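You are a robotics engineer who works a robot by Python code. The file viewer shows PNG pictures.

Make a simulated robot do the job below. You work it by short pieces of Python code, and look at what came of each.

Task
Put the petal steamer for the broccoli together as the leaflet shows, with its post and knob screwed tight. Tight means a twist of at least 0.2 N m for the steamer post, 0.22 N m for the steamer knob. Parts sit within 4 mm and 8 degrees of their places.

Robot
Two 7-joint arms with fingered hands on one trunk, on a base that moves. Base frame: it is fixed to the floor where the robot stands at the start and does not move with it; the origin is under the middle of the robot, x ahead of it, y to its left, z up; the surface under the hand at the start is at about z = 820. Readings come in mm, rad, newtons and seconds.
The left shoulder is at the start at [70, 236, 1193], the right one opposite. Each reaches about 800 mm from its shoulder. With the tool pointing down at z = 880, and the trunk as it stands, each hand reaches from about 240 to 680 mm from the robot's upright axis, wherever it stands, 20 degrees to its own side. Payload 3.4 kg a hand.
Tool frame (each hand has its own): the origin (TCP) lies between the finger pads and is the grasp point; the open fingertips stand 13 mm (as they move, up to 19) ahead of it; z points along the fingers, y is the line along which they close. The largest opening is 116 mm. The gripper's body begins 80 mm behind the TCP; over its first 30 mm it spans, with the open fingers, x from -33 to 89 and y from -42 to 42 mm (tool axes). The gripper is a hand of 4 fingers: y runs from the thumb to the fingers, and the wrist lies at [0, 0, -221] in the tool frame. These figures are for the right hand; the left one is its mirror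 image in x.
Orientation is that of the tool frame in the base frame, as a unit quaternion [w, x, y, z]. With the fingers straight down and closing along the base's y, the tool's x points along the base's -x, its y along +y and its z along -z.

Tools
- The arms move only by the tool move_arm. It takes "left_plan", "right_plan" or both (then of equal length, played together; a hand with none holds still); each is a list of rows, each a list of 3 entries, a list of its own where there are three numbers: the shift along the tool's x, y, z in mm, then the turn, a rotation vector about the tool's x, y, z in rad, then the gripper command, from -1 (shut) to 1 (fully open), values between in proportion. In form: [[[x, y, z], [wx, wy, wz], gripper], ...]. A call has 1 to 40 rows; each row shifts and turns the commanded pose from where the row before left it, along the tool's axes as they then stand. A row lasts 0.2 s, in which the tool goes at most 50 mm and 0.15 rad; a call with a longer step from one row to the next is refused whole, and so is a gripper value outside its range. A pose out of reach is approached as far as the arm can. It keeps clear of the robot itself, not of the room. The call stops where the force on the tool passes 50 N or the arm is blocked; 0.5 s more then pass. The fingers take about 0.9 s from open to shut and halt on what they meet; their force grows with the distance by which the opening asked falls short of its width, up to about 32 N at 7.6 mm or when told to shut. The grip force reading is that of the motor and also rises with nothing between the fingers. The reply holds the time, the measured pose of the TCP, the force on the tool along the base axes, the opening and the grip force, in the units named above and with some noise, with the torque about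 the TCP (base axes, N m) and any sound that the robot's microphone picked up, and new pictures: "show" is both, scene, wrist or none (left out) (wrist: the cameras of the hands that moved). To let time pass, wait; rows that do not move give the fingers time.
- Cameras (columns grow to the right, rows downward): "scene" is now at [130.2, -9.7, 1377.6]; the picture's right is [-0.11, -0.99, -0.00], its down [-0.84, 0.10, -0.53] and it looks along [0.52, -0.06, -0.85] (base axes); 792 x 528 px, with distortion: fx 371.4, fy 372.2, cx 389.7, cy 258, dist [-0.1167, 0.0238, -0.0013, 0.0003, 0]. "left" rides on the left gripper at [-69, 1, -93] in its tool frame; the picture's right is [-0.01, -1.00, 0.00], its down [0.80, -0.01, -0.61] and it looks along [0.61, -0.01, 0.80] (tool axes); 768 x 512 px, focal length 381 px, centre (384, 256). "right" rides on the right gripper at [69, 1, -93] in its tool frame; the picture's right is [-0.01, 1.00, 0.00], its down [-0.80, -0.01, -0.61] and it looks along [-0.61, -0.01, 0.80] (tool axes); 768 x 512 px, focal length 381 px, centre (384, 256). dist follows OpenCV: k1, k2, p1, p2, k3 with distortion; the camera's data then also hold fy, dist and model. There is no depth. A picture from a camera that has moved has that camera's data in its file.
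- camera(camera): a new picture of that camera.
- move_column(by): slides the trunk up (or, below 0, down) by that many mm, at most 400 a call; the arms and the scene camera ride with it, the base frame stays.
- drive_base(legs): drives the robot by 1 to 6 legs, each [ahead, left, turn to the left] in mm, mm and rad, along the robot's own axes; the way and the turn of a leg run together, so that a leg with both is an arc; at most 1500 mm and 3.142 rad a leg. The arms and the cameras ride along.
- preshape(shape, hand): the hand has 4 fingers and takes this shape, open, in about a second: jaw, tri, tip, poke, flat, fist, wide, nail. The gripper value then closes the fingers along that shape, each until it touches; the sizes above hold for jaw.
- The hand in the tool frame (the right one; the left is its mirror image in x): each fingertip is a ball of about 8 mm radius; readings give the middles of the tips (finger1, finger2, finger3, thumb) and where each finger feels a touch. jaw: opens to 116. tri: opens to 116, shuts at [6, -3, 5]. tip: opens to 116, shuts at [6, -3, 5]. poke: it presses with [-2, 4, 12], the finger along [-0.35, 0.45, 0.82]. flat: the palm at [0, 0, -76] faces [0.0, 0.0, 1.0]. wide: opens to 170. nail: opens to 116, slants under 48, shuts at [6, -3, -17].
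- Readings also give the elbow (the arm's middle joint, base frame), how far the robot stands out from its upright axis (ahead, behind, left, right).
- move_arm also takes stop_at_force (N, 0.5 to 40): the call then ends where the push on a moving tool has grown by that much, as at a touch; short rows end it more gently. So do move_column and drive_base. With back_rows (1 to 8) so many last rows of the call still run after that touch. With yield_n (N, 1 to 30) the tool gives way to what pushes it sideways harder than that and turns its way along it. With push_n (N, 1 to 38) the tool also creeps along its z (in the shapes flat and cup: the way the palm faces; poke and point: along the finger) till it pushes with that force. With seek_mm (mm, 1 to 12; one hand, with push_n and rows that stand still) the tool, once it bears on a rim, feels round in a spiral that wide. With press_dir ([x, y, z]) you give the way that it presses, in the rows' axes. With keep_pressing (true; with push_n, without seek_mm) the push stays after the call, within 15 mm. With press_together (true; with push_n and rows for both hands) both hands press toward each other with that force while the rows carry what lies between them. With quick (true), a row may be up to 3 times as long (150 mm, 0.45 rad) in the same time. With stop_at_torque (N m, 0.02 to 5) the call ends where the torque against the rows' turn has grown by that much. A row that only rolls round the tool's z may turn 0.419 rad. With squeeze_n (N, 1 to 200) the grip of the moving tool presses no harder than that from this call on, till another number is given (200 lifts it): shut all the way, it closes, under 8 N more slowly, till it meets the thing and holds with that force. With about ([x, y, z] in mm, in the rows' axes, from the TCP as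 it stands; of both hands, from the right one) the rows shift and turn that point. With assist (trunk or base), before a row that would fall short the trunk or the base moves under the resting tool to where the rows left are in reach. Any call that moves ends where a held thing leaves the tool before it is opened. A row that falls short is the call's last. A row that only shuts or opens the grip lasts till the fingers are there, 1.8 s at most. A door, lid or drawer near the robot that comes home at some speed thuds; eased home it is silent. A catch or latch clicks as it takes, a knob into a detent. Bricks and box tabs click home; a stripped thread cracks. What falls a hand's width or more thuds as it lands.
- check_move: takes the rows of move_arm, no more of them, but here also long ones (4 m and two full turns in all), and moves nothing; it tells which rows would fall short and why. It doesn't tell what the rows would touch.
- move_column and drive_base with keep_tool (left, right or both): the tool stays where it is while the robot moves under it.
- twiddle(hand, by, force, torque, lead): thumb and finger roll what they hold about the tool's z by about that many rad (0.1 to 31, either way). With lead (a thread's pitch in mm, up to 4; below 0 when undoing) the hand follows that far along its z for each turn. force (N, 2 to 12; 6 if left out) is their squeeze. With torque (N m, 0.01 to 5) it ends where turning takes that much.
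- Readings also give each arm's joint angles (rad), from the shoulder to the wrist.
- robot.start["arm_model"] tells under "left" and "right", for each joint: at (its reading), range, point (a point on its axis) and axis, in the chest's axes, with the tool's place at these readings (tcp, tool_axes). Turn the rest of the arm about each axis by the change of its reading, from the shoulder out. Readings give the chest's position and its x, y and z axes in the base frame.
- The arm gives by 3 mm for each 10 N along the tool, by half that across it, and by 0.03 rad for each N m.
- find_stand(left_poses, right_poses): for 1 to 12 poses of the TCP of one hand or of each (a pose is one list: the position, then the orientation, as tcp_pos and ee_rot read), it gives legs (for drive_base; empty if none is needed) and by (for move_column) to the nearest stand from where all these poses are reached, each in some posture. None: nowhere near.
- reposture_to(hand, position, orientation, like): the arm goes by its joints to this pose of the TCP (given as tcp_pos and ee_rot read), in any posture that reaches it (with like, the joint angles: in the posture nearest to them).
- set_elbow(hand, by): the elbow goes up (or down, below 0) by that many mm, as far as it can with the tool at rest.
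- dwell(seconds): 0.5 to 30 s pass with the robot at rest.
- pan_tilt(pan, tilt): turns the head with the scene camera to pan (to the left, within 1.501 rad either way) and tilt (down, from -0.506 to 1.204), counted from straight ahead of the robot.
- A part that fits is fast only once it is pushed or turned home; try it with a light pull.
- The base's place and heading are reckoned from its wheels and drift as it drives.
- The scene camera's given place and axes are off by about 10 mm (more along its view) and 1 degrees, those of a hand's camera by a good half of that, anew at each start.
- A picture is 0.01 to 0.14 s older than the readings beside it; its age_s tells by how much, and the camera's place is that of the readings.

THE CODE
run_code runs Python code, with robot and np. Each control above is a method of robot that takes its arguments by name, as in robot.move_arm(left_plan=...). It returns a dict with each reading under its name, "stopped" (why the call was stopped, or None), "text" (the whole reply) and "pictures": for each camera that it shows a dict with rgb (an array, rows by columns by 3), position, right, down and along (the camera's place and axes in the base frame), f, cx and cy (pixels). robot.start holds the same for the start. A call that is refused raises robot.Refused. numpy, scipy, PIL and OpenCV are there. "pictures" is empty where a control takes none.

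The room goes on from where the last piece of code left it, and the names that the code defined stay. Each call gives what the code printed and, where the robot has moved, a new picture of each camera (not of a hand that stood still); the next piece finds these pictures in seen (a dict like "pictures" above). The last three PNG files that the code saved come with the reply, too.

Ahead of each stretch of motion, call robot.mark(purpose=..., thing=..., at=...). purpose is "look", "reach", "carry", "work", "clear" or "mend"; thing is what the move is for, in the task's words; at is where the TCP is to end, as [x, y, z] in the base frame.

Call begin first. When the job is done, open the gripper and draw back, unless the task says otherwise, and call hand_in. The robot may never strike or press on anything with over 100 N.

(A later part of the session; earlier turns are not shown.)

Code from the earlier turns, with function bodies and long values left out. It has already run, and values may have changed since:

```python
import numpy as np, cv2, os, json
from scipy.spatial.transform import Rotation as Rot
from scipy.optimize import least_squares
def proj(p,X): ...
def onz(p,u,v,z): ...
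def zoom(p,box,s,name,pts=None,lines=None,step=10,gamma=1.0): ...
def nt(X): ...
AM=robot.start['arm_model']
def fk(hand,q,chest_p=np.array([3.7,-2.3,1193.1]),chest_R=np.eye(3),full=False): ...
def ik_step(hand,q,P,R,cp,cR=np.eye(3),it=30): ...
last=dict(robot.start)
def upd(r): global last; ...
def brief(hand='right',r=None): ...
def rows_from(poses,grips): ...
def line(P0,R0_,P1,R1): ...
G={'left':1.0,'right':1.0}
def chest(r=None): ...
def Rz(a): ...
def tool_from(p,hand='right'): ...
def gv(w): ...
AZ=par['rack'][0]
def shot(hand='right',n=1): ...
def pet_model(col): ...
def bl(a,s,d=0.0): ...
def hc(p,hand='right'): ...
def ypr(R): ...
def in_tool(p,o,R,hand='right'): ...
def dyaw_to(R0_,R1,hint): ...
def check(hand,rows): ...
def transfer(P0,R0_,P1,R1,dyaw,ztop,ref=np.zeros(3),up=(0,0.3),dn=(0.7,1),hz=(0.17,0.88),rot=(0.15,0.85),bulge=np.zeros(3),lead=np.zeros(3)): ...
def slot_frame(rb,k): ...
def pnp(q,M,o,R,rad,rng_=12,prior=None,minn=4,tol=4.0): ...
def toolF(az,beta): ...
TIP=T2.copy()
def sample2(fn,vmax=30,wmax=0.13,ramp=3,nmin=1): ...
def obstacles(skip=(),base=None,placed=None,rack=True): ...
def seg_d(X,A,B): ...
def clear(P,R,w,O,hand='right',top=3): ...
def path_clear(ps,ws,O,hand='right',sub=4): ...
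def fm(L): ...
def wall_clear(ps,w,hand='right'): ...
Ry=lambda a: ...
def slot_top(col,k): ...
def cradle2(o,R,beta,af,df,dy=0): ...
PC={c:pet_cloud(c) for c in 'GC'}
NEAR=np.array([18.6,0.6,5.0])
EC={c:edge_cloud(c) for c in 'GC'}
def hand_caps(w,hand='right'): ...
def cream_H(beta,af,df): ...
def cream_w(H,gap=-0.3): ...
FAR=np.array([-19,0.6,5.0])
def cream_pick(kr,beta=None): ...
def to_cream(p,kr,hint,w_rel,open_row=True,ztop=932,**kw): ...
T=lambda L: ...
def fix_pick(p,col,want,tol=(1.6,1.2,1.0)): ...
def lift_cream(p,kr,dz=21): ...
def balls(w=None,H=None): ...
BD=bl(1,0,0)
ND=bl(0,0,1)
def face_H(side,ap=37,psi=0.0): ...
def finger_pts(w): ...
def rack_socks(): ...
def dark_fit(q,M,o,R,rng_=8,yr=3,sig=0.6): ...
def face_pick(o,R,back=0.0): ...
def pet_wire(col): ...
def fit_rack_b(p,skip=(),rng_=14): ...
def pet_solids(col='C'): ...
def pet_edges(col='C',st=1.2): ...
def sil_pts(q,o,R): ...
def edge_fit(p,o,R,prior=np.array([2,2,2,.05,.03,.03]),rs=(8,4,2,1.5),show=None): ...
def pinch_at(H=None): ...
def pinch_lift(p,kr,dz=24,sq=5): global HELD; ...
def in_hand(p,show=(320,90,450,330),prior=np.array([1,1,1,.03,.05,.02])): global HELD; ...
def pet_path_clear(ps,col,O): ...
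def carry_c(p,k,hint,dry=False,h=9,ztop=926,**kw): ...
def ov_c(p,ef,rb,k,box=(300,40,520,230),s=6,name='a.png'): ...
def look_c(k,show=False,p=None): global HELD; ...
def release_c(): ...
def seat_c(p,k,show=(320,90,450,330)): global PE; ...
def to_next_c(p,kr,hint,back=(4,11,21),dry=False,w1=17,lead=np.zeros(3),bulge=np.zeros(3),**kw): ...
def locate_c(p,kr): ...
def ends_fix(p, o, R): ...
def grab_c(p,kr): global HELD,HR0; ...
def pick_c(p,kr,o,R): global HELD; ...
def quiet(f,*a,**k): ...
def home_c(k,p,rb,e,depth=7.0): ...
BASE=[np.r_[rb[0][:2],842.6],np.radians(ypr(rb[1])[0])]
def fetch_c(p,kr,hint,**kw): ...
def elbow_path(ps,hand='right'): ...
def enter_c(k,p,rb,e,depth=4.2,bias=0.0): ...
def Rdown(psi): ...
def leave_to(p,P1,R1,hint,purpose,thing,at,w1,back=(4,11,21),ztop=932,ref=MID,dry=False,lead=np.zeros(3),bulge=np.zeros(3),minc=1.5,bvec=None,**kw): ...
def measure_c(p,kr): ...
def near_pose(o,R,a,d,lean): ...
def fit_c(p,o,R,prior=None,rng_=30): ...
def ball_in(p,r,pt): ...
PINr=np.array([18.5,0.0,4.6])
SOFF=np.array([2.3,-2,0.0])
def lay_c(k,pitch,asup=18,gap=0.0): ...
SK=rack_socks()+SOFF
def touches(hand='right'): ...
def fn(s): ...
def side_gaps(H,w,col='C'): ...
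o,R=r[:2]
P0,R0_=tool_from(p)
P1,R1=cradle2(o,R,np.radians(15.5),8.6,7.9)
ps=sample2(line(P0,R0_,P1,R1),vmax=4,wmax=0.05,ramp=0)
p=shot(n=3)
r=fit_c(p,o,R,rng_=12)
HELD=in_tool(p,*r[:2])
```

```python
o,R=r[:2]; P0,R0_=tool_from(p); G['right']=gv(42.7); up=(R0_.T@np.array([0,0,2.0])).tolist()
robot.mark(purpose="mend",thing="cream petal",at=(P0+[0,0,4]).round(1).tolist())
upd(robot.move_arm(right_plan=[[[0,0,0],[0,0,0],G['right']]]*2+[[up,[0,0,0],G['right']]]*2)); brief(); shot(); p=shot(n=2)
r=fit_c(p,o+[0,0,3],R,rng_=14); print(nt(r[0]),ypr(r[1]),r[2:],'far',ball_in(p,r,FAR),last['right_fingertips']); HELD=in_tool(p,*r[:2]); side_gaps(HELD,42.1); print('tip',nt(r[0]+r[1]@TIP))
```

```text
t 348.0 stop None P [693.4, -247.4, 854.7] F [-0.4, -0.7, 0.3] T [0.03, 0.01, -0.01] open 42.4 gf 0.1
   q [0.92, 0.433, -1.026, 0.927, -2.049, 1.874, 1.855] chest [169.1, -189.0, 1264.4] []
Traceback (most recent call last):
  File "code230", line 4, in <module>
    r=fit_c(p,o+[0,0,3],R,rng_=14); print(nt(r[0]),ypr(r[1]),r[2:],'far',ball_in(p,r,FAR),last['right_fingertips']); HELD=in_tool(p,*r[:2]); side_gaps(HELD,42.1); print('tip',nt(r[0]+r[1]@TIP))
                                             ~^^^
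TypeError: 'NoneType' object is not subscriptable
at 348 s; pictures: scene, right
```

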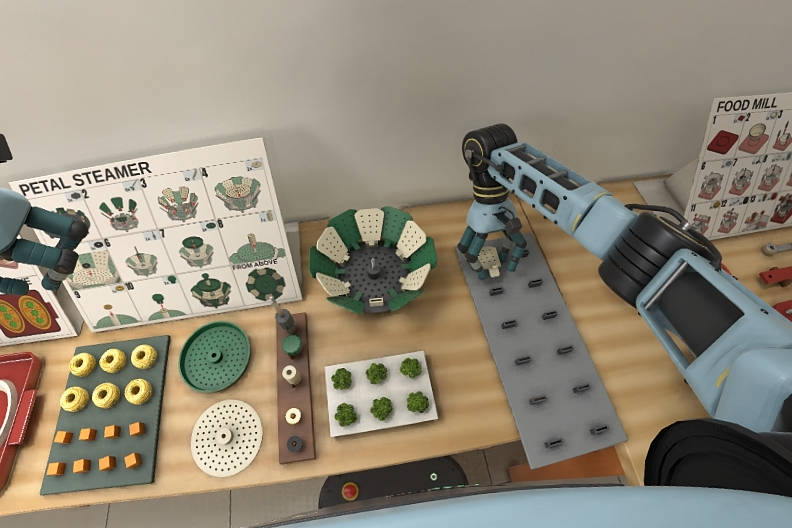

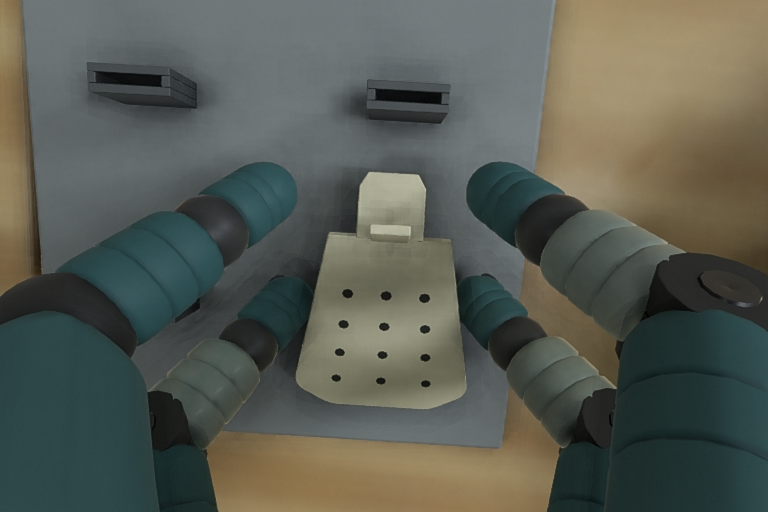

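```python
def fit_wide(p,o,R,dps=(0,10,20,30,40,-10,-20),piv=bl(12,0,2),rng_=25):
    best=None; c=o+R@piv; q=hc(p)
    for dp in dps:
        Rd=Rot.from_rotvec(R[:,1]*np.radians(dp)).as_matrix()
        rr=pnp(q,pet_model('C'),c+Rd@(o-c),Rd@R,1.2,rng_=rng_,minn=6,tol=6.0)
        if rr is not None and rr[3]<0.2 and (best is None or rr[2]>best[2]): best=rr
        if best is not None and best[2]==12: break
    return best
p=shot(n=3); r=fit_wide(p,o+[2,1,4],R,dps=(25,35,15,45)); print(nt(r[0]),ypr(r[1]),r[2:],'far',ball_in(p,r,FAR),last['right_fingertips']); HELD=in_tool(p,*r[:2]); side_gaps(HELD,42.1)
for nm,x in dict(tip=TIP,s16=bl(16,0,2.4),s20=bl(20,0,2.4),s24=bl(24,0,2.4),top=bl(44,0,2.4)).items(): print(nm,nt(r[0]+r[1]@np.array(x)))
```

```text
[ 551.12 -496.4   851.17] [25.31 71.41  0.59] (12, np.float64(0.028683037819245007)) far [  7.94  -0.99   8.21 840.88] [[18.8, 28.7, 5.0], [-19.6, 29.5, 3.6], [-18.9, -29.0, 4.3], [19.5, -28.7, 4.5]]
f2.tip 0.03 a 8.4 s 22.2 d 2.4 along 4.0
f2.mid 6.91 a 11.9 s 23.0 d -0.0 along -12.6
f3.tip 0.97 a 11.9 s -23.0 d 2.4 along 1.8
f3.mid 8.86 a 16.6 s -24.0 d -0.0 along -14.3
tip [ 516.96 -497.49  850.54]
s16 [ 565.54 -495.91  843.85]
s20 [ 569.34 -495.79  842.59]
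s24 [ 573.13 -495.66  841.32]
top [ 592.1  -495.03  835.01]
at 348 s; pictures: none, as the robot has not moved
```

```python
o,R=r[:2]; P0,R0_=tool_from(p); rd=Rz(AZ)[:,0]
steps=[-2.5*rd+[0,0,-0.5],-2.5*rd+[0,0,-1.5],-1.5*rd+[0,0,-1.5],np.array([0,0,-1.0])]
robot.mark(purpose="mend",thing="cream petal",at=(P0+sum(steps)).round(1).tolist())
rows=[[(R0_.T@d).tolist(),[0,0,0],G['right']] for d in steps]+[[[0,0,0],[0,0,0],G['right']]]; G['right']=gv(56); rows+=[[[0,0,0],[0,0,0],G['right']]]
upd(robot.move_arm(right_plan=rows)); brief(); shot(); p=shot(n=3)
r=fit_wide(p,o-6*rd+[0,0,-4.5],R,dps=(-25,-18,-10,0)); print(nt(r[0]),ypr(r[1]),r[2:],'far',ball_in(p,r,FAR))
E=slot_top('C',5)+SOFF+Rz(AZ)@np.array([-3.9,0,0]); x=r[1].T@(E-r[0]); print('edge a,s,d',x@BD,x[1],x@ND,'tip',nt(r[0]+r[1]@TIP))
zoom(p,(330,70,490,170),7,'a.png',gamma=0.6)
```

```text
t 349.6 stop None P [686.1, -249.1, 851.6] F [0.7, 0.7, -0.1] T [-0.04, -0.02, -0.03] open 55.2 gf 0.0
   q [0.895, 0.454, -1.025, 0.974, -2.044, 1.873, 1.878] chest [169.1, -189.0, 1264.4] []
[ 549.88 -496.51  846.94] [25.23 53.07 -0.07] (12, np.float64(0.02986474872093267)) far [ -0.6   -0.06   8.94 837.99]
edge a,s,d 9.19059521397785 -0.4280835724821234 4.591038472750393 tip [ 517.66 -497.85  835.58]
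at 350 s; pictures: scene, right, a.png
```

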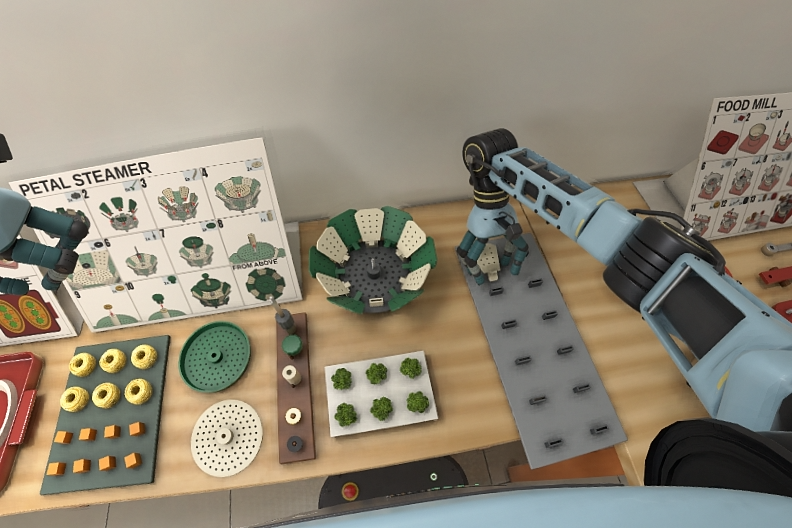

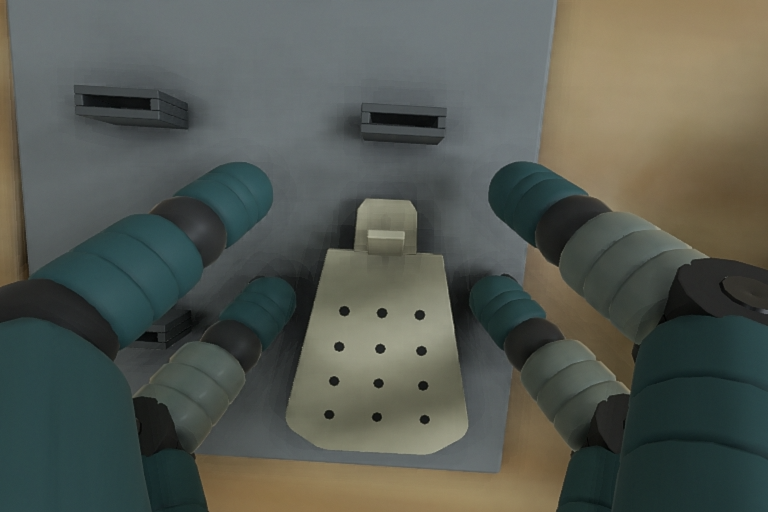

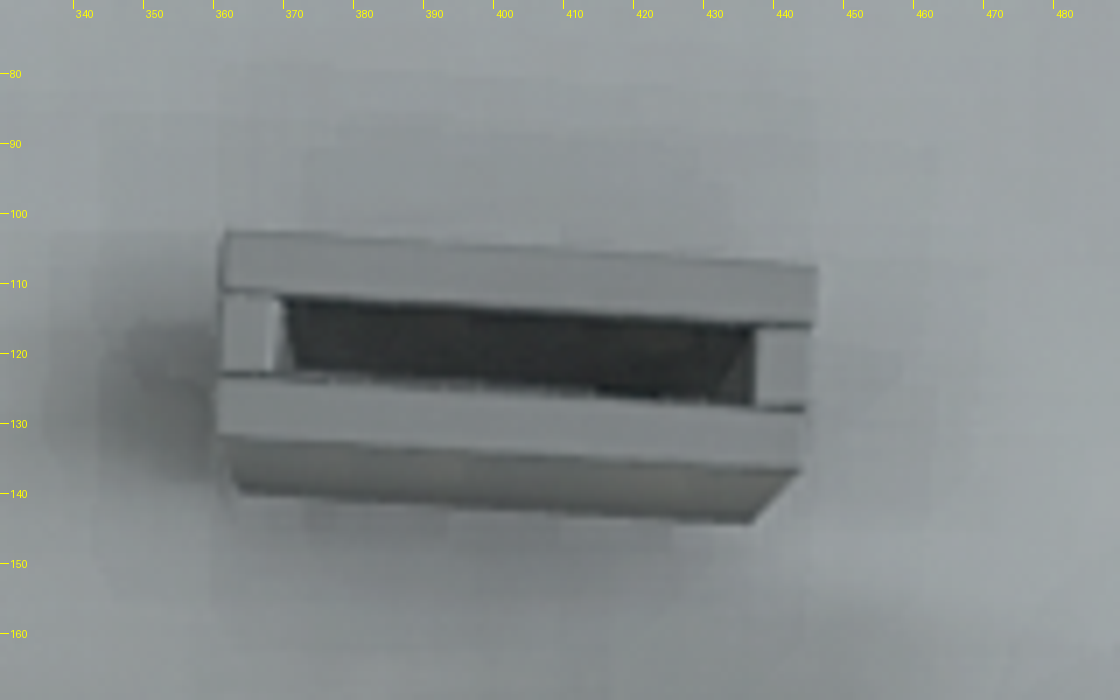

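```python
from scipy.ndimage import map_coordinates, gaussian_filter
def seg_pts(A,B,n,m=0.12):
    A=np.array(A,float);B=np.array(B,float); t=np.linspace(m,1-m,n)[:,None]; return A+(B-A)*t,np.tile((B-A)/np.linalg.norm(B-A),(n,1))
def edge_meas(q,g,X,D,r,thr=2.0,pol=None):
    u=proj(q,X); t=proj(q,X+0.3*D)-u; t/=np.linalg.norm(t,axis=1)[:,None]; nn=np.c_[-t[:,1],t[:,0]]
    ss=np.arange(-r-1,r+1.01,0.25); out=np.full(len(X),np.nan)
    pr=sum(np.stack([map_coordinates(g[...,c],[(u[:,1:]+k*t[:,1:]+nn[:,1:]*ss),(u[:,:1]+k*t[:,:1]+nn[:,:1]*ss)],order=1,mode='nearest') for c in range(g.shape[2])],-1) for k in (-1,0,1))/3
    gr=np.linalg.norm(pr[:,4:]-pr[:,:-4],axis=2)/np.sqrt(g.shape[2]); s2=ss[2:-2]
    for i in range(len(X)):
        w=gr[i]*np.exp(-0.5*(s2/(r*0.9))**2); j=w.argmax()
        while 0<j<len(s2)-1 and (gr[i,j+1]>gr[i,j] or gr[i,j-1]>gr[i,j]): j+=1 if gr[i,j+1]>gr[i,j-1] else -1
        if 0<j<len(s2)-1 and gr[i,j]>thr and 3<u[i,0]<g.shape[1]-3 and 3<u[i,1]<g.shape[0]-3:
            lo,hi=max(0,j-3),min(len(s2),j+4); ww=np.clip(gr[i,lo:hi]-0.6*gr[i,j],0,None); out[i]=(ww@s2[lo:hi])/ww.sum()
    return u+nn*out[:,None],nn
def efit(q,model,x0,prior,rs=(4,2,1.5),thr=2.0,mask=None,sig=0.25):
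    g=gaussian_filter(q['rgb'].astype(float),(0.5,0.5,0)); x=np.array(x0,float); x0=x.copy()
    for r in rs:
        X,D=model(x); uv,nn=edge_meas(q,g,X,D,r,thr); ok=np.isfinite(uv[:,0])
        if mask is not None: ok&=~mask(proj(q,X))
        f=lambda x:np.r_[((proj(q,model(x)[0][ok])-uv[ok])*nn[ok]).sum(1)/sig,(x-x0)/prior]
        s=least_squares(f,x,loss='soft_l1',x_scale=prior); x=s.x
    return x,int(ok.sum()),float(np.std(s.fun[:ok.sum()])*sig),uv[ok]
def sock_edges(dm,front):
    a,b,c,d,h=dm; E=[((-a,-b,0),(-a,b,0),14),((a,-b,0),(a,b,0),14),((-c,-d,0),(-c,d,0),14),((c,-d,0),(c,d,0),14)]
    for s in (-1,1):
        E+=[((-a,s*b,0),(a,s*b,0),5),((-c,s*d,0),(c,s*d,0),3)]
        if front: E+=[((-a,s*b,0),(-a,s*b,-h),12)]
    E+=[((-a,-b,-h),(-a,b,-h),12)] if front else [((a,-b,-h),(a,b,-h),12)]
    S_=[seg_pts(*e) for e in E]; return np.concatenate([s[0] for s in S_]),np.concatenate([s[1] for s in S_])
q=hc(p); zt=(r[0]+r[1]@bl(13,0,2.4))[2]; cs=[onz(q,*uv,zt) for uv in [(361.3,102.3),(446.5,107.5),(444,136.5),(360.3,131.7)]]; c0=np.mean(cs,0); print(nt(c0),nt(slot_top('C',4)+SOFF))
def mdl(x):
    X,D=sock_edges(x[3:],False); R_=Rz(x[2]); return np.r_[x[:2],zt]+X@R_.T,D@R_.T
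x,n_,rms,uv=efit(q,mdl,[*c0[:2],AZ,3.9,12,1.5,9.7,15.6],np.array([2,2,.03,1,1,1,1,3]),rs=(2.5,1.5,1.5)); print(x,np.degrees(x[2]),n_,rms); SDM=x[3:]; SOCK4=(np.r_[x[:2],zt],x[2])
zoom(p,(330,70,490,170),7,'a.png',gamma=0.6,pts=proj(q,mdl(x)[0]))
o,R=r[:2]; P1,R1=near_pose(o,R,12.5,1.2,np.radians(-10)); Hn=(R1.T@(o-P1),R1.T@R)
Rf=Rz(SOCK4[1]); of=SOCK4[0]+[0,0,5]-Rf@TIP; Rtf=Rf@Hn[1].T; Pf=of-Rtf@Hn[0]; P0,R0_=tool_from(p)
ps=sample2(line(P0,R0_,P1,R1),vmax=20,wmax=0.14,ramp=1)+sample2(line(P1,R1,Pf,Rtf),vmax=30,wmax=0.14,ramp=1)[1:]+[(Pf-[0,0,18],Rtf)]
print(check('right',rows_from(ps,[G['right']]*len(ps))),elbow_path(ps))
```

```text
[ 495.1  -495.51  844.52] [ 495.11 -498.41  842.34]
[ 648.93 -263.55    0.43    3.9    11.63    1.62    9.43   16.5 ] 24.655444671857936 84 0.30221917614395044
right hand would fall short: row 12, 13 (row 12: joint 5 at its end (1 is at the shoulder); short by 6.0 mm and 0.07 rad; another posture of the arm reaches the last pose; with assist the robot looks for a place from which the rows are in reach)
right fingertips at the last pose, as now bent (base frame): [[650.0, -223.0, 872.0], [675.0, -211.0, 898.0], [705.0, -277.0, 898.0], [681.0, -288.0, 872.0]] (array([-0.29,  0.76, -0.28,  2.21, -2.86,  1.  ,  2.26]), array([[ 357., -574., 1117.],
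       [ 354., -579., 1116.],
       [ 348., -588., 1114.],
       [ 341., -596., 1112.],
       [ 338., -600., 1111.],
       [ 325., -617., 1109.],
       [ 299., -643., 1109.],
       [ 275., -666., 1112.],
       [ 251., -684., 1119.],
       [ 230., -700., 1128.],
       [ 210., -712., 1139.],
       [ 193., -721., 1149.],
       [ 138., -692., 1095.],
       [ 113., -658., 1062.]]))
at 350 s; pictures: scene, a.png
```

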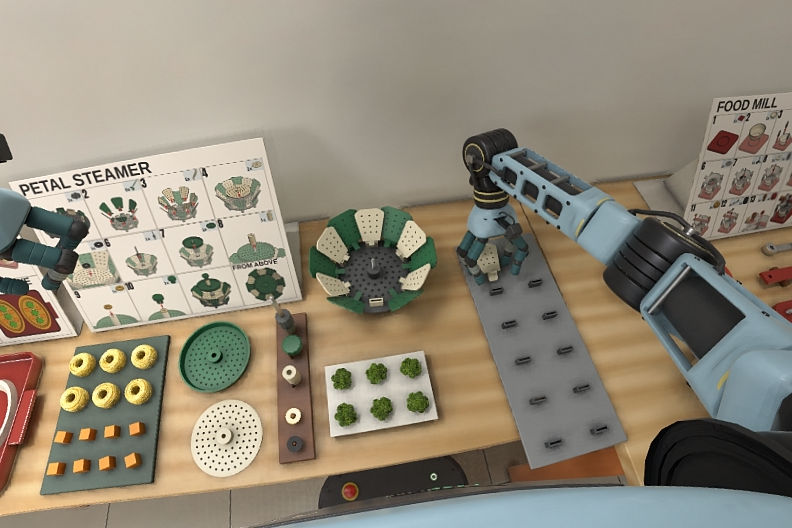

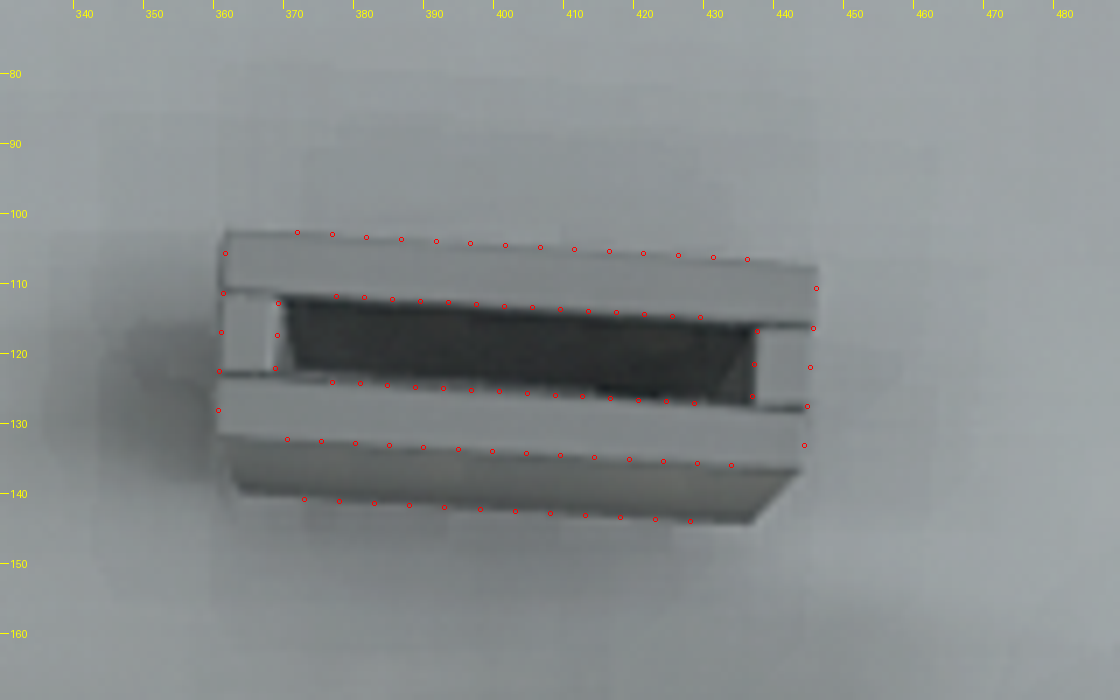

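```python
cp,cR=chest(); rg=np.array(AM['right']['range']); rng=np.random.default_rng(0)
def postures(P,R,cp,cR,hand='right',n=60):
    rg=np.array(AM[hand]['range']); out=[]
    for i in range(n):
        q_,err=ik_step(hand,rg[:,0]+rng.random(7)*(rg[:,1]-rg[:,0]),P,R,cp,cR,it=60)
        if err<1e-3: out.append((q_,np.minimum(q_-rg[:,0],rg[:,1]-q_).min(),nt(fk(hand,q_,cp,cR,True)[2][3])))
    return sorted(out,key=lambda x:x[2][2])
for dz in (0,-100):
    print('dz',dz)
    for q_,m,el in postures(Pf-[0,0,12],Rtf,cp+[0,0,dz],cR,n=50)[::2]: print(q_.round(2),round(m,2),el.round())
```

```text
dz 0
[-0.3  -0.4   0.25  2.22  0.06 -1.14 -2.09] 0.0 [  98. -375. 1013.]
[-0.35  0.54 -0.15  2.22  0.14 -1.04 -1.12] 0.29 [  91. -612. 1032.]
[ 1.72  1.07 -2.56  2.22  0.04 -0.91  0.37] 0.01 [ 293. -709. 1264.]
[ 1.73  1.06 -2.57  2.22  0.04 -0.91  0.37] 0.0 [ 294. -708. 1264.]
dz -100
[-0.22  0.1   0.07  2.45  0.14 -1.48 -1.57] 0.07 [ 116. -504.  893.]
[-0.15 -0.39  0.2   2.45 -0.06 -1.5  -2.02] 0.01 [ 137. -376.  909.]
[-0.22  0.51 -0.03  2.45 -2.86  1.4   1.95] 0.0 [ 121. -609.  925.]
[-0.2   0.79 -0.12  2.45  0.36 -1.32 -0.94] 0.07 [ 135. -668.  969.]
[-0.09  1.09 -0.27  2.45  0.41 -1.21 -0.67] 0.07 [ 160. -715. 1030.]
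[-0.01  1.2  -0.38  2.45  0.43 -1.17 -0.57] 0.07 [ 170. -727. 1055.]
[ 0.24  1.33 -0.65  2.45  0.44 -1.11 -0.43] 0.07 [ 186. -738. 1091.]
[ 0.7   1.41 -1.14  2.45  0.44 -1.07 -0.31] 0.07 [ 199. -742. 1119.]
[ 1.03  1.42 -1.47  2.45  0.44 -1.05 -0.26] 0.07 [ 205. -743. 1132.]
[ 1.77  1.38 -2.23  2.45 -2.71  1.    3.  ] 0.0 [ 220. -741. 1162.]
[ 2.08  1.31 -2.56  2.45  0.42 -0.96 -0.03] 0.0 [ 232. -736. 1187.]
[ 2.09  1.31 -2.57  2.45  0.42 -0.96 -0.03] 0.0 [ 232. -736. 1187.]
[-0.73  2.19  0.19  2.45 -2.81  0.83 -2.77] 0.05 [ 274. -697. 1267.]
at 350 s; pictures: none, as the robot has not moved
```

```python
for nm,c in (('C4',SOCK4[0]),('G4',SOCK4[0]+slot_top('G',4)-slot_top('C',4)),('C3',SOCK4[0]+slot_top('C',3)-slot_top('C',4))):
  for lean in (-10,-12):
    P1,R1=near_pose(o,R,12.5,1.2,np.radians(lean)); Hn=(R1.T@(o-P1),R1.T@R)
    for pt in (0,3,6):
        Rf=Rz(SOCK4[1])@Ry(np.radians(pt)); of=c+[0,0,5]-Rf@TIP; Rtf=Rf@Hn[1].T; Pf=of-Rtf@Hn[0]
        ps=sample2(line(P0,R0_,P1,R1),vmax=20,wmax=0.14,ramp=1)+sample2(line(P1,R1,Pf,Rtf),vmax=30,wmax=0.14,ramp=1)[1:]+[(Pf-[0,0,16],Rtf)]
        print(nm,lean,pt,check('right',rows_from(ps,[G['right']]*len(ps))).split('\n')[0][:150],elbow_path(ps)[0])
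```

```text
C4 -10 0 right hand would fall short: row 12, 13 (row 12: joint 5 at its end (1 is at the shoulder); short by 6.0 mm and 0.07 rad; another posture of the arm r [-0.28  0.78 -0.29  2.22 -2.86  1.01  2.29]
C4 -10 3 right hand would fall short: row 13 (row 13: joint 5 at its end (1 is at the shoulder); short by 17.0 mm and 0.017 rad; another posture of the arm rea [ 0.06  1.09 -0.69  2.2  -2.86  0.99  2.63]
C4 -10 6 every row is in reach [ 0.26  1.14 -0.87  2.17 -2.83  1.01  2.67]
C4 -12 0 right hand would fall short: row 13 (row 13: joint 5 at its end (1 is at the shoulder); short by 9.0 mm and 0.0 rad; another posture of the arm reache [-0.08  1.02 -0.54  2.21 -2.86  1.    2.54]
C4 -12 3 every row is in reach [ 0.25  1.15 -0.88  2.19 -2.86  1.    2.69]
C4 -12 6 every row is in reach [ 0.29  1.13 -0.87  2.16 -2.77  1.03  2.63]
G4 -10 0 every row is in reach [-0.36  1.24 -0.27  2.14 -2.86  0.71  2.58]
G4 -10 3 every row is in reach [ 0.1   1.4  -0.76  2.12 -2.82  0.7   2.73]
G4 -10 6 every row is in reach [ 0.15  1.37 -0.77  2.1  -2.69  0.74  2.62]
G4 -12 0 every row is in reach [ 0.05  1.4  -0.72  2.13 -2.86  0.69  2.77]
G4 -12 3 every row is in reach [ 0.13  1.39 -0.77  2.11 -2.73  0.72  2.67]
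G4 -12 6 every row is in reach [ 0.18  1.36 -0.77  2.09 -2.61  0.77  2.56]
C3 -10 0 right hand would fall short: row 11, 12, 13 (row 11: joint 5 at its end (1 is at the shoulder); short by 12.0 mm and 0.087 rad; another posture of the [-0.59 -0.4   0.22  2.4  -2.86  1.05  1.01]
C3 -10 3 right hand would fall short: row 11, 12, 13 (row 11: joint 5 at its end (1 is at the shoulder); short by 5.0 mm and 0.035 rad; another posture of the  [-0.62  0.16  0.05  2.39 -2.86  1.07  1.62]
C3 -10 6 right hand would fall short: row 11, 12 (row 11: joint 5 at its end (1 is at the shoulder); short by 8.0 mm and 0.052 rad; another posture of the arm  [-0.5   0.85 -0.2   2.37 -2.86  1.07  2.33]
C3 -12 0 right hand would fall short: row 11, 12, 13 (row 11: joint 5 at its end (1 is at the shoulder); short by 7.0 mm and 0.052 rad; another posture of the  [-0.61 -0.14  0.14  2.4  -2.86  1.08  1.31]
C3 -12 3 right hand would fall short: row 12, 13 (row 12: joint 5 at its end (1 is at the shoulder); short by 10.0 mm and 0.07 rad; another posture of the arm  [-0.57  0.66 -0.1   2.39 -2.86  1.07  2.13]
C3 -12 6 right hand would fall short: row 12 (row 12: joint 5 at its end (1 is at the shoulder); short by 8.0 mm and 0.0 rad; another posture of the arm reache [-0.34  1.08 -0.38  2.37 -2.86  1.06  2.55]
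at 350 s; pictures: scene
```

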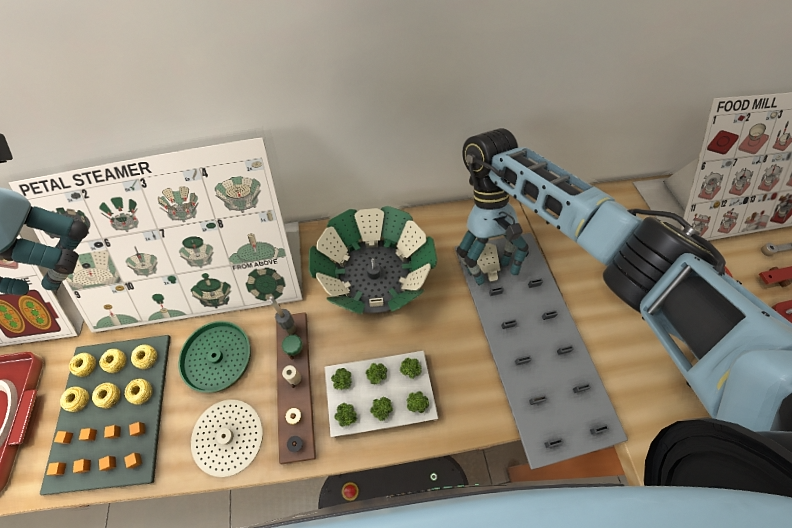

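```python
P1,R1=near_pose(o,R,12.5,1.2,np.radians(-10.5)); Hn=(R1.T@(o-P1),R1.T@R)
for nm,c in (('C4',SOCK4[0]),('G4',SOCK4[0]+slot_top('G',4)-slot_top('C',4))):
  for dz in (0,60,120):
    Rf=Rz(SOCK4[1])@Ry(np.radians(1.5)); of=c+[0,0,5]-Rf@TIP; Rtf=Rf@Hn[1].T; Pf=of-Rtf@Hn[0]
    ps=sample2(line(P0,R0_,P1,R1),vmax=20,wmax=0.14,ramp=1)+sample2(line(P1,R1,Pf,Rtf),vmax=30,wmax=0.14,ramp=1)[1:]+[(Pf-[0,0,16],Rtf)]
    q_=np.array(last['right_joint angles']); qs=[]
    for P,Rt in ps: q_,err=ik_step('right',q_,P,Rt,cp+[0,0,dz],cR); qs.append(np.r_[q_,err])
    print(nm,dz,qs[0].round(2),qs[-2].round(2),qs[-1].round(2))
```

```text
C4 0 [ 0.9   0.45 -1.03  0.95 -2.05  1.87  1.86  0.  ] [ 0.04  1.12 -0.65  2.25 -2.86  1.01  2.63  0.06] [-0.07  1.02 -0.55  2.21 -2.86  1.    2.55  0.1 ]
C4 60 [ 0.89  0.3  -1.04  0.63 -2.12  1.71  1.72  0.  ] [-0.31  0.59 -0.25  2.08 -2.86  0.95  2.1   0.19] [-0.36  0.31 -0.1   2.03 -2.86  0.93  1.8   0.2 ]
C4 120 [ 0.73  0.26 -0.93  0.35 -2.28  1.71  1.75  0.1 ] [-0.28 -0.36  0.32  1.87 -2.86  0.85  0.98  0.16] [-0.25 -0.4   0.38  1.81 -2.86  0.81  0.89  0.13]
G4 0 [ 0.9   0.45 -1.03  0.95 -2.05  1.87  1.86  0.  ] [ 0.1   1.45 -0.74  2.17 -2.82  0.7   2.78  0.  ] [ 0.07  1.4  -0.75  2.13 -2.86  0.69  2.77  0.  ]
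G4 60 [ 0.89  0.3  -1.04  0.63 -2.12  1.71  1.72  0.  ] [-0.28  1.08 -0.35  2.   -2.86  0.69  2.43  0.  ] [-0.31  0.97 -0.3   1.95 -2.86  0.68  2.32  0.  ]
G4 120 [ 0.73  0.26 -0.93  0.35 -2.28  1.71  1.75  0.1 ] [-0.32  0.74 -0.23  1.8  -2.86  0.62  2.07  0.  ] [-0.31  0.68 -0.22  1.74 -2.86  0.59  2.01  0.  ]
at 350 s; pictures: none, as the robot has not moved
```

```python
c0=SOCK4[0]+slot_top('G',4)-slot_top('C',4)
def mdl(x):
    X,D=sock_edges(SDM,False); R_=Rz(x[2]); return np.r_[x[:2],zt]+X@R_.T,D@R_.T
cs=[onz(q,*uv,zt) for uv in [(74.5,85.5),(158,89.5),(160.5,118),(78,114.5)]]; print(nt(np.mean(cs,0)),nt(c0)); c0=np.mean(cs,0)
x,n_,rms,uv=efit(q,mdl,[*c0[:2],SOCK4[1]],np.array([2,2,.01]),rs=(2.5,1.5,1.5)); SG4=(np.r_[x[:2],zt],x[2]); print(nt(SG4[0]),np.degrees(x[2]),n_,rms)
zoom(p,(50,60,210,160),7,'a.png',gamma=0.6,pts=proj(q,mdl(x)[0]))
Pk,Rk=face_pick(SG4[0]+Rz(AZ)@np.array([10.3,0,17.0]),Rz(AZ)); print('wall',wall_clear([(Pk-19*Rk[:,2],Rk),(Pk,Rk)],17))
P1,R1=near_pose(o,R,12.8,1.2,np.radians(-12)); P1=P1+[0,0,0.8]
A=P0+R0_@FAR; B=P1+R1@FAR; rv=Rot.from_matrix(R0_.T@R1).as_rotvec()
def fn(s):
    Rt=R0_@Rot.from_rotvec(rv*s).as_matrix(); return A+(B-A)*s+[0,0,3*np.sin(np.pi*s)]-Rt@FAR,Rt
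ps=sample2(fn,vmax=18,wmax=0.1,ramp=1); O={'pet':o+PC['C']@R.T,'sock':SK+[0,0,2]}
for w in (56,62,64): print(w,fm(path_clear(ps,w,O)))
print([ (round((P+R_@NEAR)[2],1),round((P+R_@FAR)[2],1)) for P,R_ in ps])
```

```text
[ 497.3  -574.62  844.52] [ 497.44 -575.35  844.26]
[ 497.24 -575.    844.52] 24.577910995455845 84 0.27397342803363645
wall 13.6
56 [(1.0, 'pet', 'f2.tip', 2.8), (15.9, 'sock', 'th.tip', 4.0)]
62 [(3.7, 'pet', 'f2.tip', 2.8), (17.6, 'sock', 'f3.mid', 0.0)]
64 [(4.7, 'pet', 'f2.tip', 2.5), (17.0, 'sock', 'f3.mid', 0.0)]
[(np.float64(855.9), np.float64(838.0)), (np.float64(855.9), np.float64(839.5)), (np.float64(854.2), np.float64(841.2)), (np.float64(849.4), np.float64(839.8)), (np.float64(846.2), np.float64(838.3))]
at 350 s; pictures: a.png
```

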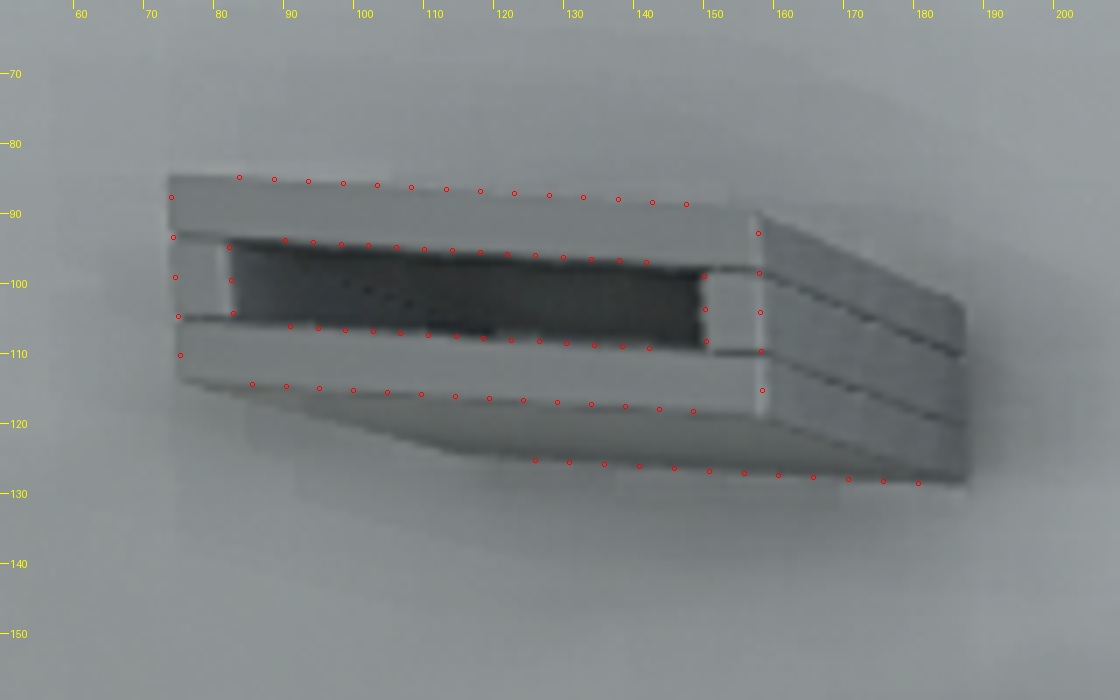

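```python
G['right']=gv(54); rows=rows_from(ps,[gv(63)]*len(ps))+[[[0,0,0],[0,0,0],G['right']]]; print(check('right',rows))
robot.mark(purpose="mend",thing="cream petal",at=P1.round(1).tolist())
upd(robot.move_arm(right_plan=rows)); brief(); shot(); p=shot(n=3)
r=fit_wide(p,o,R,dps=(0,),rng_=14); print(nt(r[0]),ypr(r[1]),r[2:],'near',ball_in(p,r,PINr),'far',ball_in(p,r,FAR),last['right_fingertips'])
print(ball_in(p,r,np.array([18.5,31,4.6])),ball_in(p,r,np.array([18.5,-31,4.6])))
```

```text
every row is in reach
right fingertips at the last pose, as now bent (base frame): [[695.0, -205.0, 845.0], [729.0, -189.0, 838.0], [760.0, -254.0, 838.0], [726.0, -270.0, 845.0]]
t 351.5 stop None P [727.0, -227.1, 844.3] F [0.8, -0.3, 0.1] T [0.0, 0.01, 0.0] open 53.2 gf 0.1
   q [0.859, 0.527, -0.983, 1.114, -2.107, 1.648, 1.96] chest [169.1, -189.1, 1264.4] []
[ 548.5  -497.6   846.05] [25.16 53.04 -0.16] (12, np.float64(0.03823399327804394)) near [ 13.48  -0.47   1.9  844.14] far [ 50.08   0.14  10.06 835.96] [[19.0, 33.2, 4.8], [-19.0, 34.1, 4.2], [-19.2, -35.1, 4.7], [18.8, -34.8, 4.5]]
[ 13.45  30.53   1.99 844.  ] [ 13.52 -31.47   1.8  844.29]
at 352 s; pictures: scene, right
```

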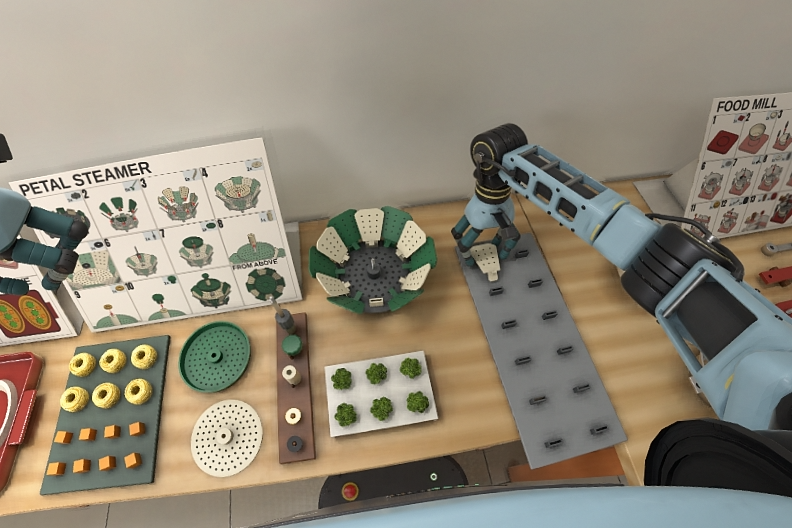

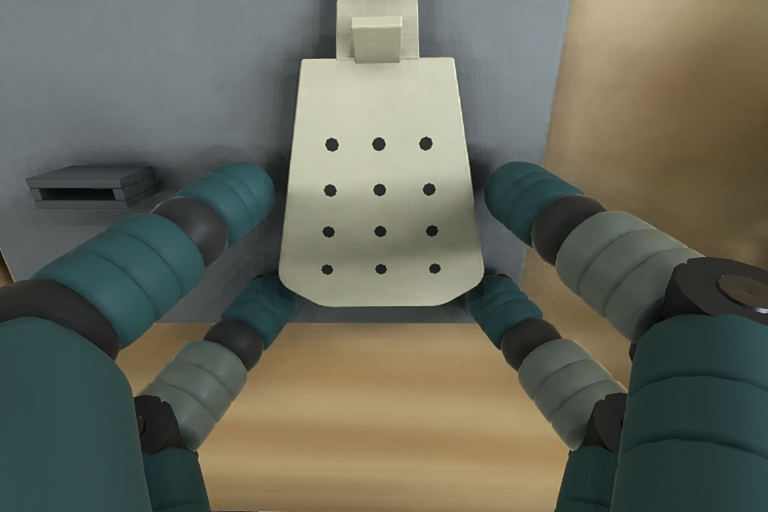

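```python
o,R=r[:2]; P0,R0_=tool_from(p)
def nearF_pose(o,R,a,d,lean):
    az=np.arctan2(-R[0,1],R[1,1]); Rt=toolF(az,lean); return o+R@bl(a,0,d)-Rt@PINr,Rt
for lean in (-25,-30):
  P1,R1=nearF_pose(o,R,14,1.0,np.radians(lean)); print('lean',lean,'wall',wall_clear([(P1,R1)],55),fm(clear(P1,R1,55,{'pet':o+PC['C']@R.T,'sock':SK+[0,0,2]})))
  for a_ in (14,9):
    Pn,Rn=nearF_pose(o,R,a_,1.0,np.radians(lean)); Hn=(Rn.T@(o-Pn),Rn.T@R); so,sR=slot_frame((BASE[0],Rz(BASE[1])),7)
    for dep in (-3,4,6,8):
        Rf=sR@Ry(np.radians(-3)); of=so+[0,0,-dep]-Rf@TIP; Rtf=Rf@Hn[1].T; Pf=of-Rtf@Hn[0]; w=40.2+0.46*a_
        print('  a',a_,'depth',dep,fm(clear(Pf,Rtf,w,obstacles())),fm(clear(Pf,Rtf,w+6,obstacles(),top=1)))
print(ypr(Rtf),nt(Pf))
```

```text
lean -25 wall 41.0 [(3.5, 'pet', 'th.tip'), (15.2, 'sock', 'th.tip')]
  a 14 depth -3 [(4.8, 'P6', 'f1.nail'), (4.9, 'P8', 'th.nail'), (17.7, 'P5', 'f2.tip')] [(3.7, 'P6', 'f1.nail')]
  a 14 depth 4 [(0.7, 'P6', 'f1.nail'), (0.8, 'P8', 'th.nail'), (13.6, 'sock', 'f2.nail')] [(-0.6, 'P6', 'f1.nail')]
  a 14 depth 6 [(-0.6, 'P6', 'f1.nail'), (-0.5, 'P8', 'th.nail'), (12.0, 'sock', 'f2.nail')] [(-1.5, 'P6', 'f1.nail')]
  a 14 depth 8 [(-1.8, 'P6', 'f1.nail'), (-1.7, 'P8', 'th.nail'), (10.3, 'sock', 'f2.nail')] [(-2.1, 'P8', 'th.nail')]
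  a 9 depth -3 [(4.8, 'P6', 'f1.nail'), (4.9, 'P8', 'th.nail'), (16.9, 'P5', 'f2.tip')] [(3.5, 'P6', 'f1.nail')]
  a 9 depth 4 [(0.6, 'P6', 'f1.nail'), (0.7, 'P8', 'th.nail'), (12.0, 'sock', 'f2.nail')] [(-0.4, 'P6', 'f1.nail')]
  a 9 depth 6 [(-0.4, 'P6', 'f1.nail'), (-0.4, 'P8', 'th.nail'), (10.4, 'sock', 'f2.nail')] [(-1.7, 'P6', 'f1.nail')]
  a 9 depth 8 [(-1.3, 'P6', 'f1.nail'), (-1.2, 'P8', 'th.nail'), (8.7, 'sock', 'f2.nail')] [(-1.9, 'P8', 'th.nail')]
lean -30 wall 22.8 [(3.5, 'pet', 'th.tip'), (15.2, 'sock', 'th.tip')]
  a 14 depth -3 [(4.7, 'P6', 'f1.nail'), (4.8, 'P8', 'th.nail'), (19.5, 'P5', 'f2.tip')] [(3.6, 'P6', 'f1.nail')]
  a 14 depth 4 [(0.7, 'P6', 'f1.nail'), (0.8, 'P8', 'th.nail'), (15.8, 'P5', 'f2.tip')] [(-0.7, 'P6', 'f1.nail')]
  a 14 depth 6 [(-0.5, 'P6', 'f1.nail'), (-0.4, 'P8', 'th.nail'), (14.7, 'P5', 'f2.tip')] [(-1.4, 'P6', 'f1.nail')]
  a 14 depth 8 [(-1.6, 'P6', 'f1.nail'), (-1.5, 'P8', 'th.nail'), (13.5, 'sock', 'f2.nail')] [(-2.0, 'P8', 'th.nail')]
  a 9 depth -3 [(4.7, 'P6', 'f1.nail'), (4.8, 'P8', 'th.nail'), (18.7, 'P5', 'f2.tip')] [(3.5, 'P6', 'f1.nail')]
  a 9 depth 4 [(0.5, 'P6', 'f1.nail'), (0.6, 'P8', 'th.nail'), (14.9, 'sock', 'f2.nail')] [(-0.5, 'P6', 'f1.nail')]
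  a 9 depth 6 [(-0.6, 'P6', 'f1.nail'), (-0.6, 'P8', 'th.nail'), (13.2, 'sock', 'f2.nail')] [(-1.6, 'P6', 'f1.nail')]
  a 9 depth 8 [(-1.4, 'P6', 'f1.nail'), (-1.3, 'P8', 'th.nail'), (11.6, 'sock', 'f2.nail')] [(-1.7, 'P6', 'f1.nail')]
[-161.79  -26.04 -179.94] [ 508.21 -271.06  886.21]
at 352 s; pictures: none, as the robot has not moved
```

```python
P1,R1=nearF_pose(o,R,14,1.0,np.radians(-28)); P1=P1+[0,0,5.0]
fn=transfer(P0,R0_,P1,R1,dyaw_to(R0_,R1,np.pi),882,PINr,up=(0,0.16),dn=(0.84,1),hz=(0.1,0.9),rot=(0.08,0.93))
ps=sample2(fn,vmax=14,wmax=0.147,ramp=1); O={'pet':o+PC['C']@R.T,'sock':SK+[0,0,2]}; O.update(obstacles())
ws=[62]*(len(ps)-3)+[55]*2; rows=rows_from(ps,[gv(w) for w in ws]); print(len(rows),fm(path_clear(ps,ws,O,sub=2)),wall_clear(ps,62),elbow_path(ps)[0])
Hn=(R1.T@(o-(P1-[0,0,5.0])),R1.T@R); Rf=Rz(SOCK4[1]); of=SOCK4[0]+[0,0,5]-Rf@TIP; Rtf=Rf@Hn[1].T; Pf=of-Rtf@Hn[0]
ps2=sample2(line(P1,R1,Pf,Rtf),vmax=30,wmax=0.14,ramp=1)+[(Pf-[0,0,20],Rtf)]
print(check('right',rows+rows_from(ps2,[0]*len(ps2))),elbow_path(ps+ps2)[0],fm(clear(Pf-[0,0,20.6],Rtf,52,{'s':SK})),(Pf-[0,0,20.6]+Rtf@FAR)[2])
```

```text
28 [(4.3, 'pet', 'f1.tip', 28.0), (33.6, 'P10', 'f2.prox', 6.0), (46.0, 'P11', 'f2.prox', 5.5), (55.0, 'P9', 'f2.prox', 8.5), (72.2, 'P0', 'f2.prox', 2.0)] 30.0 [ 1.05  0.47 -1.27  0.88 -1.8   1.78 -1.23]
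every row is in reach
right fingertips at the last pose, as now bent (base frame): [[681.0, -284.0, 874.0], [649.0, -299.0, 859.0], [621.0, -236.0, 858.0], [652.0, -222.0, 874.0]] [ 0.65  1.21 -1.27  2.17 -2.57  1.05 -0.45] [(18.4, 's', 'f2.tip')] 855.8696100273343
at 352 s; pictures: scene
```

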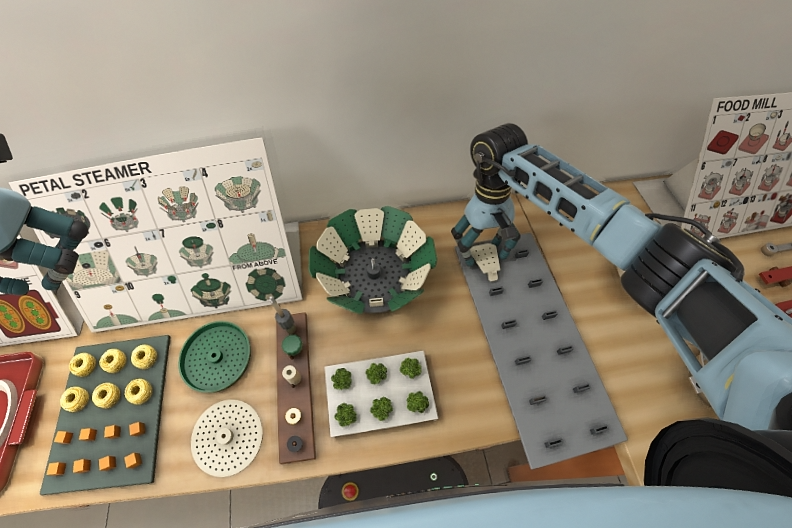

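```python
G['right']=gv(55); robot.mark(purpose="mend",thing="cream petal",at=(P1-[0,0,5]).round(1).tolist())
upd(robot.move_arm(right_plan=rows)); brief(); shot(); p=shot(n=3)
r=fit_wide(p,o,R,dps=(0,),rng_=16); print(r and (nt(r[0]),ypr(r[1]),r[2:],'near',ball_in(p,r,PINr),'far',ball_in(p,r,FAR),last['right_fingertips']))
```

```text
t 357.6 stop None P [697.9, -243.9, 863.8] F [-0.6, -0.3, 0.6] T [-0.05, 0.02, 0.0] open 54.0 gf 0.1
   q [1.052, 0.478, -1.278, 0.906, -1.787, 1.782, -1.218] chest [169.1, -189.0, 1264.4] []
(array([ 550.66, -497.68,  843.83]), array([25.07, 52.8 , -0.24]), (12, np.float64(0.0245929858988437)), 'near', array([ 10.65,   1.22,  -6.22, 850.08]), 'far', array([-22.53,   0.46, -23.68, 867.42]), [[19.1, 35.2, 5.0], [-19.4, 35.0, 4.1], [-18.9, -35.0, 3.2], [18.8, -34.8, 4.5]])
at 358 s; pictures: scene, right
```

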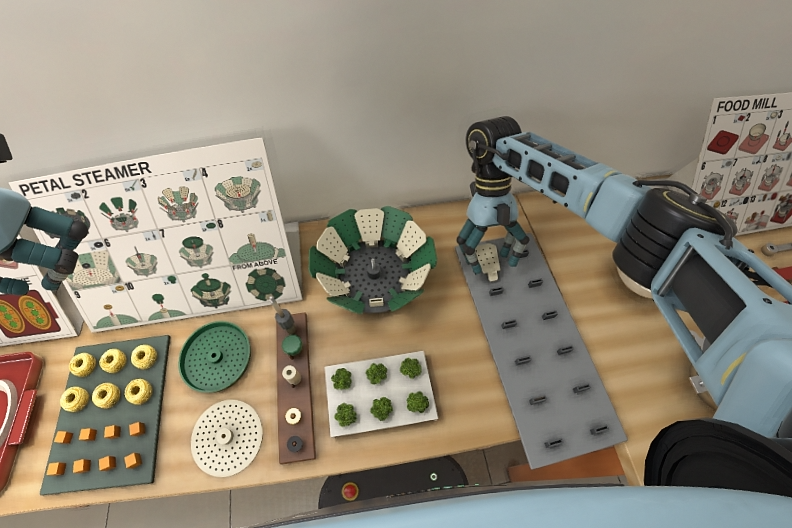

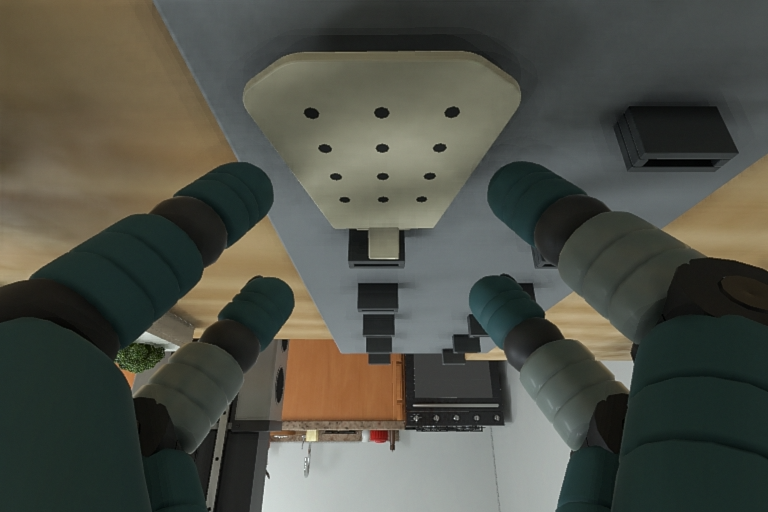

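```python
o,R=r[:2]; P0,R0_=tool_from(p); nb=ball_in(p,r,PINr); d=R@bl(14.2-nb[0],-nb[1],1.0-nb[2])
robot.mark(purpose="mend",thing="cream petal",at=(P0+d).round(1).tolist())
upd(robot.move_arm(right_plan=[[(R0_.T@d*f).tolist(),[0,0,0],G['right']] for f in (0.6,0.4)])); brief(); shot(); p=shot(n=3)
r=fit_wide(p,o,R,dps=(0,),rng_=12); print(nt(r[0]),ypr(r[1]),r[2:],'near',ball_in(p,r,PINr),last['right_fingertips'])
print(ball_in(p,r,np.array([18.5,31,4.6])),ball_in(p,r,np.array([18.5,-31,4.6])))
```

```text
t 358.5 stop None P [701.8, -242.5, 856.4] F [-0.1, 0.4, 0.1] T [0.01, 0.0, 0.04] open 54.5 gf 0.1
   q [1.056, 0.445, -1.285, 0.833, -1.796, 1.765, -1.257] chest [169.2, -188.8, 1264.4] []
[ 551.62 -496.96  843.9 ] [25.04 52.81 -0.28] (12, np.float64(0.02999570614586045)) near [ 14.68  -0.11   0.82 843.12] [[19.1, 35.2, 5.0], [-19.4, 35.0, 4.1], [-18.4, -35.0, 4.8], [18.8, -34.8, 4.5]]
[ 14.7  -31.11   1.05 842.99] [ 14.67  30.89   0.6  843.26]
at 358 s; pictures: scene, right
```

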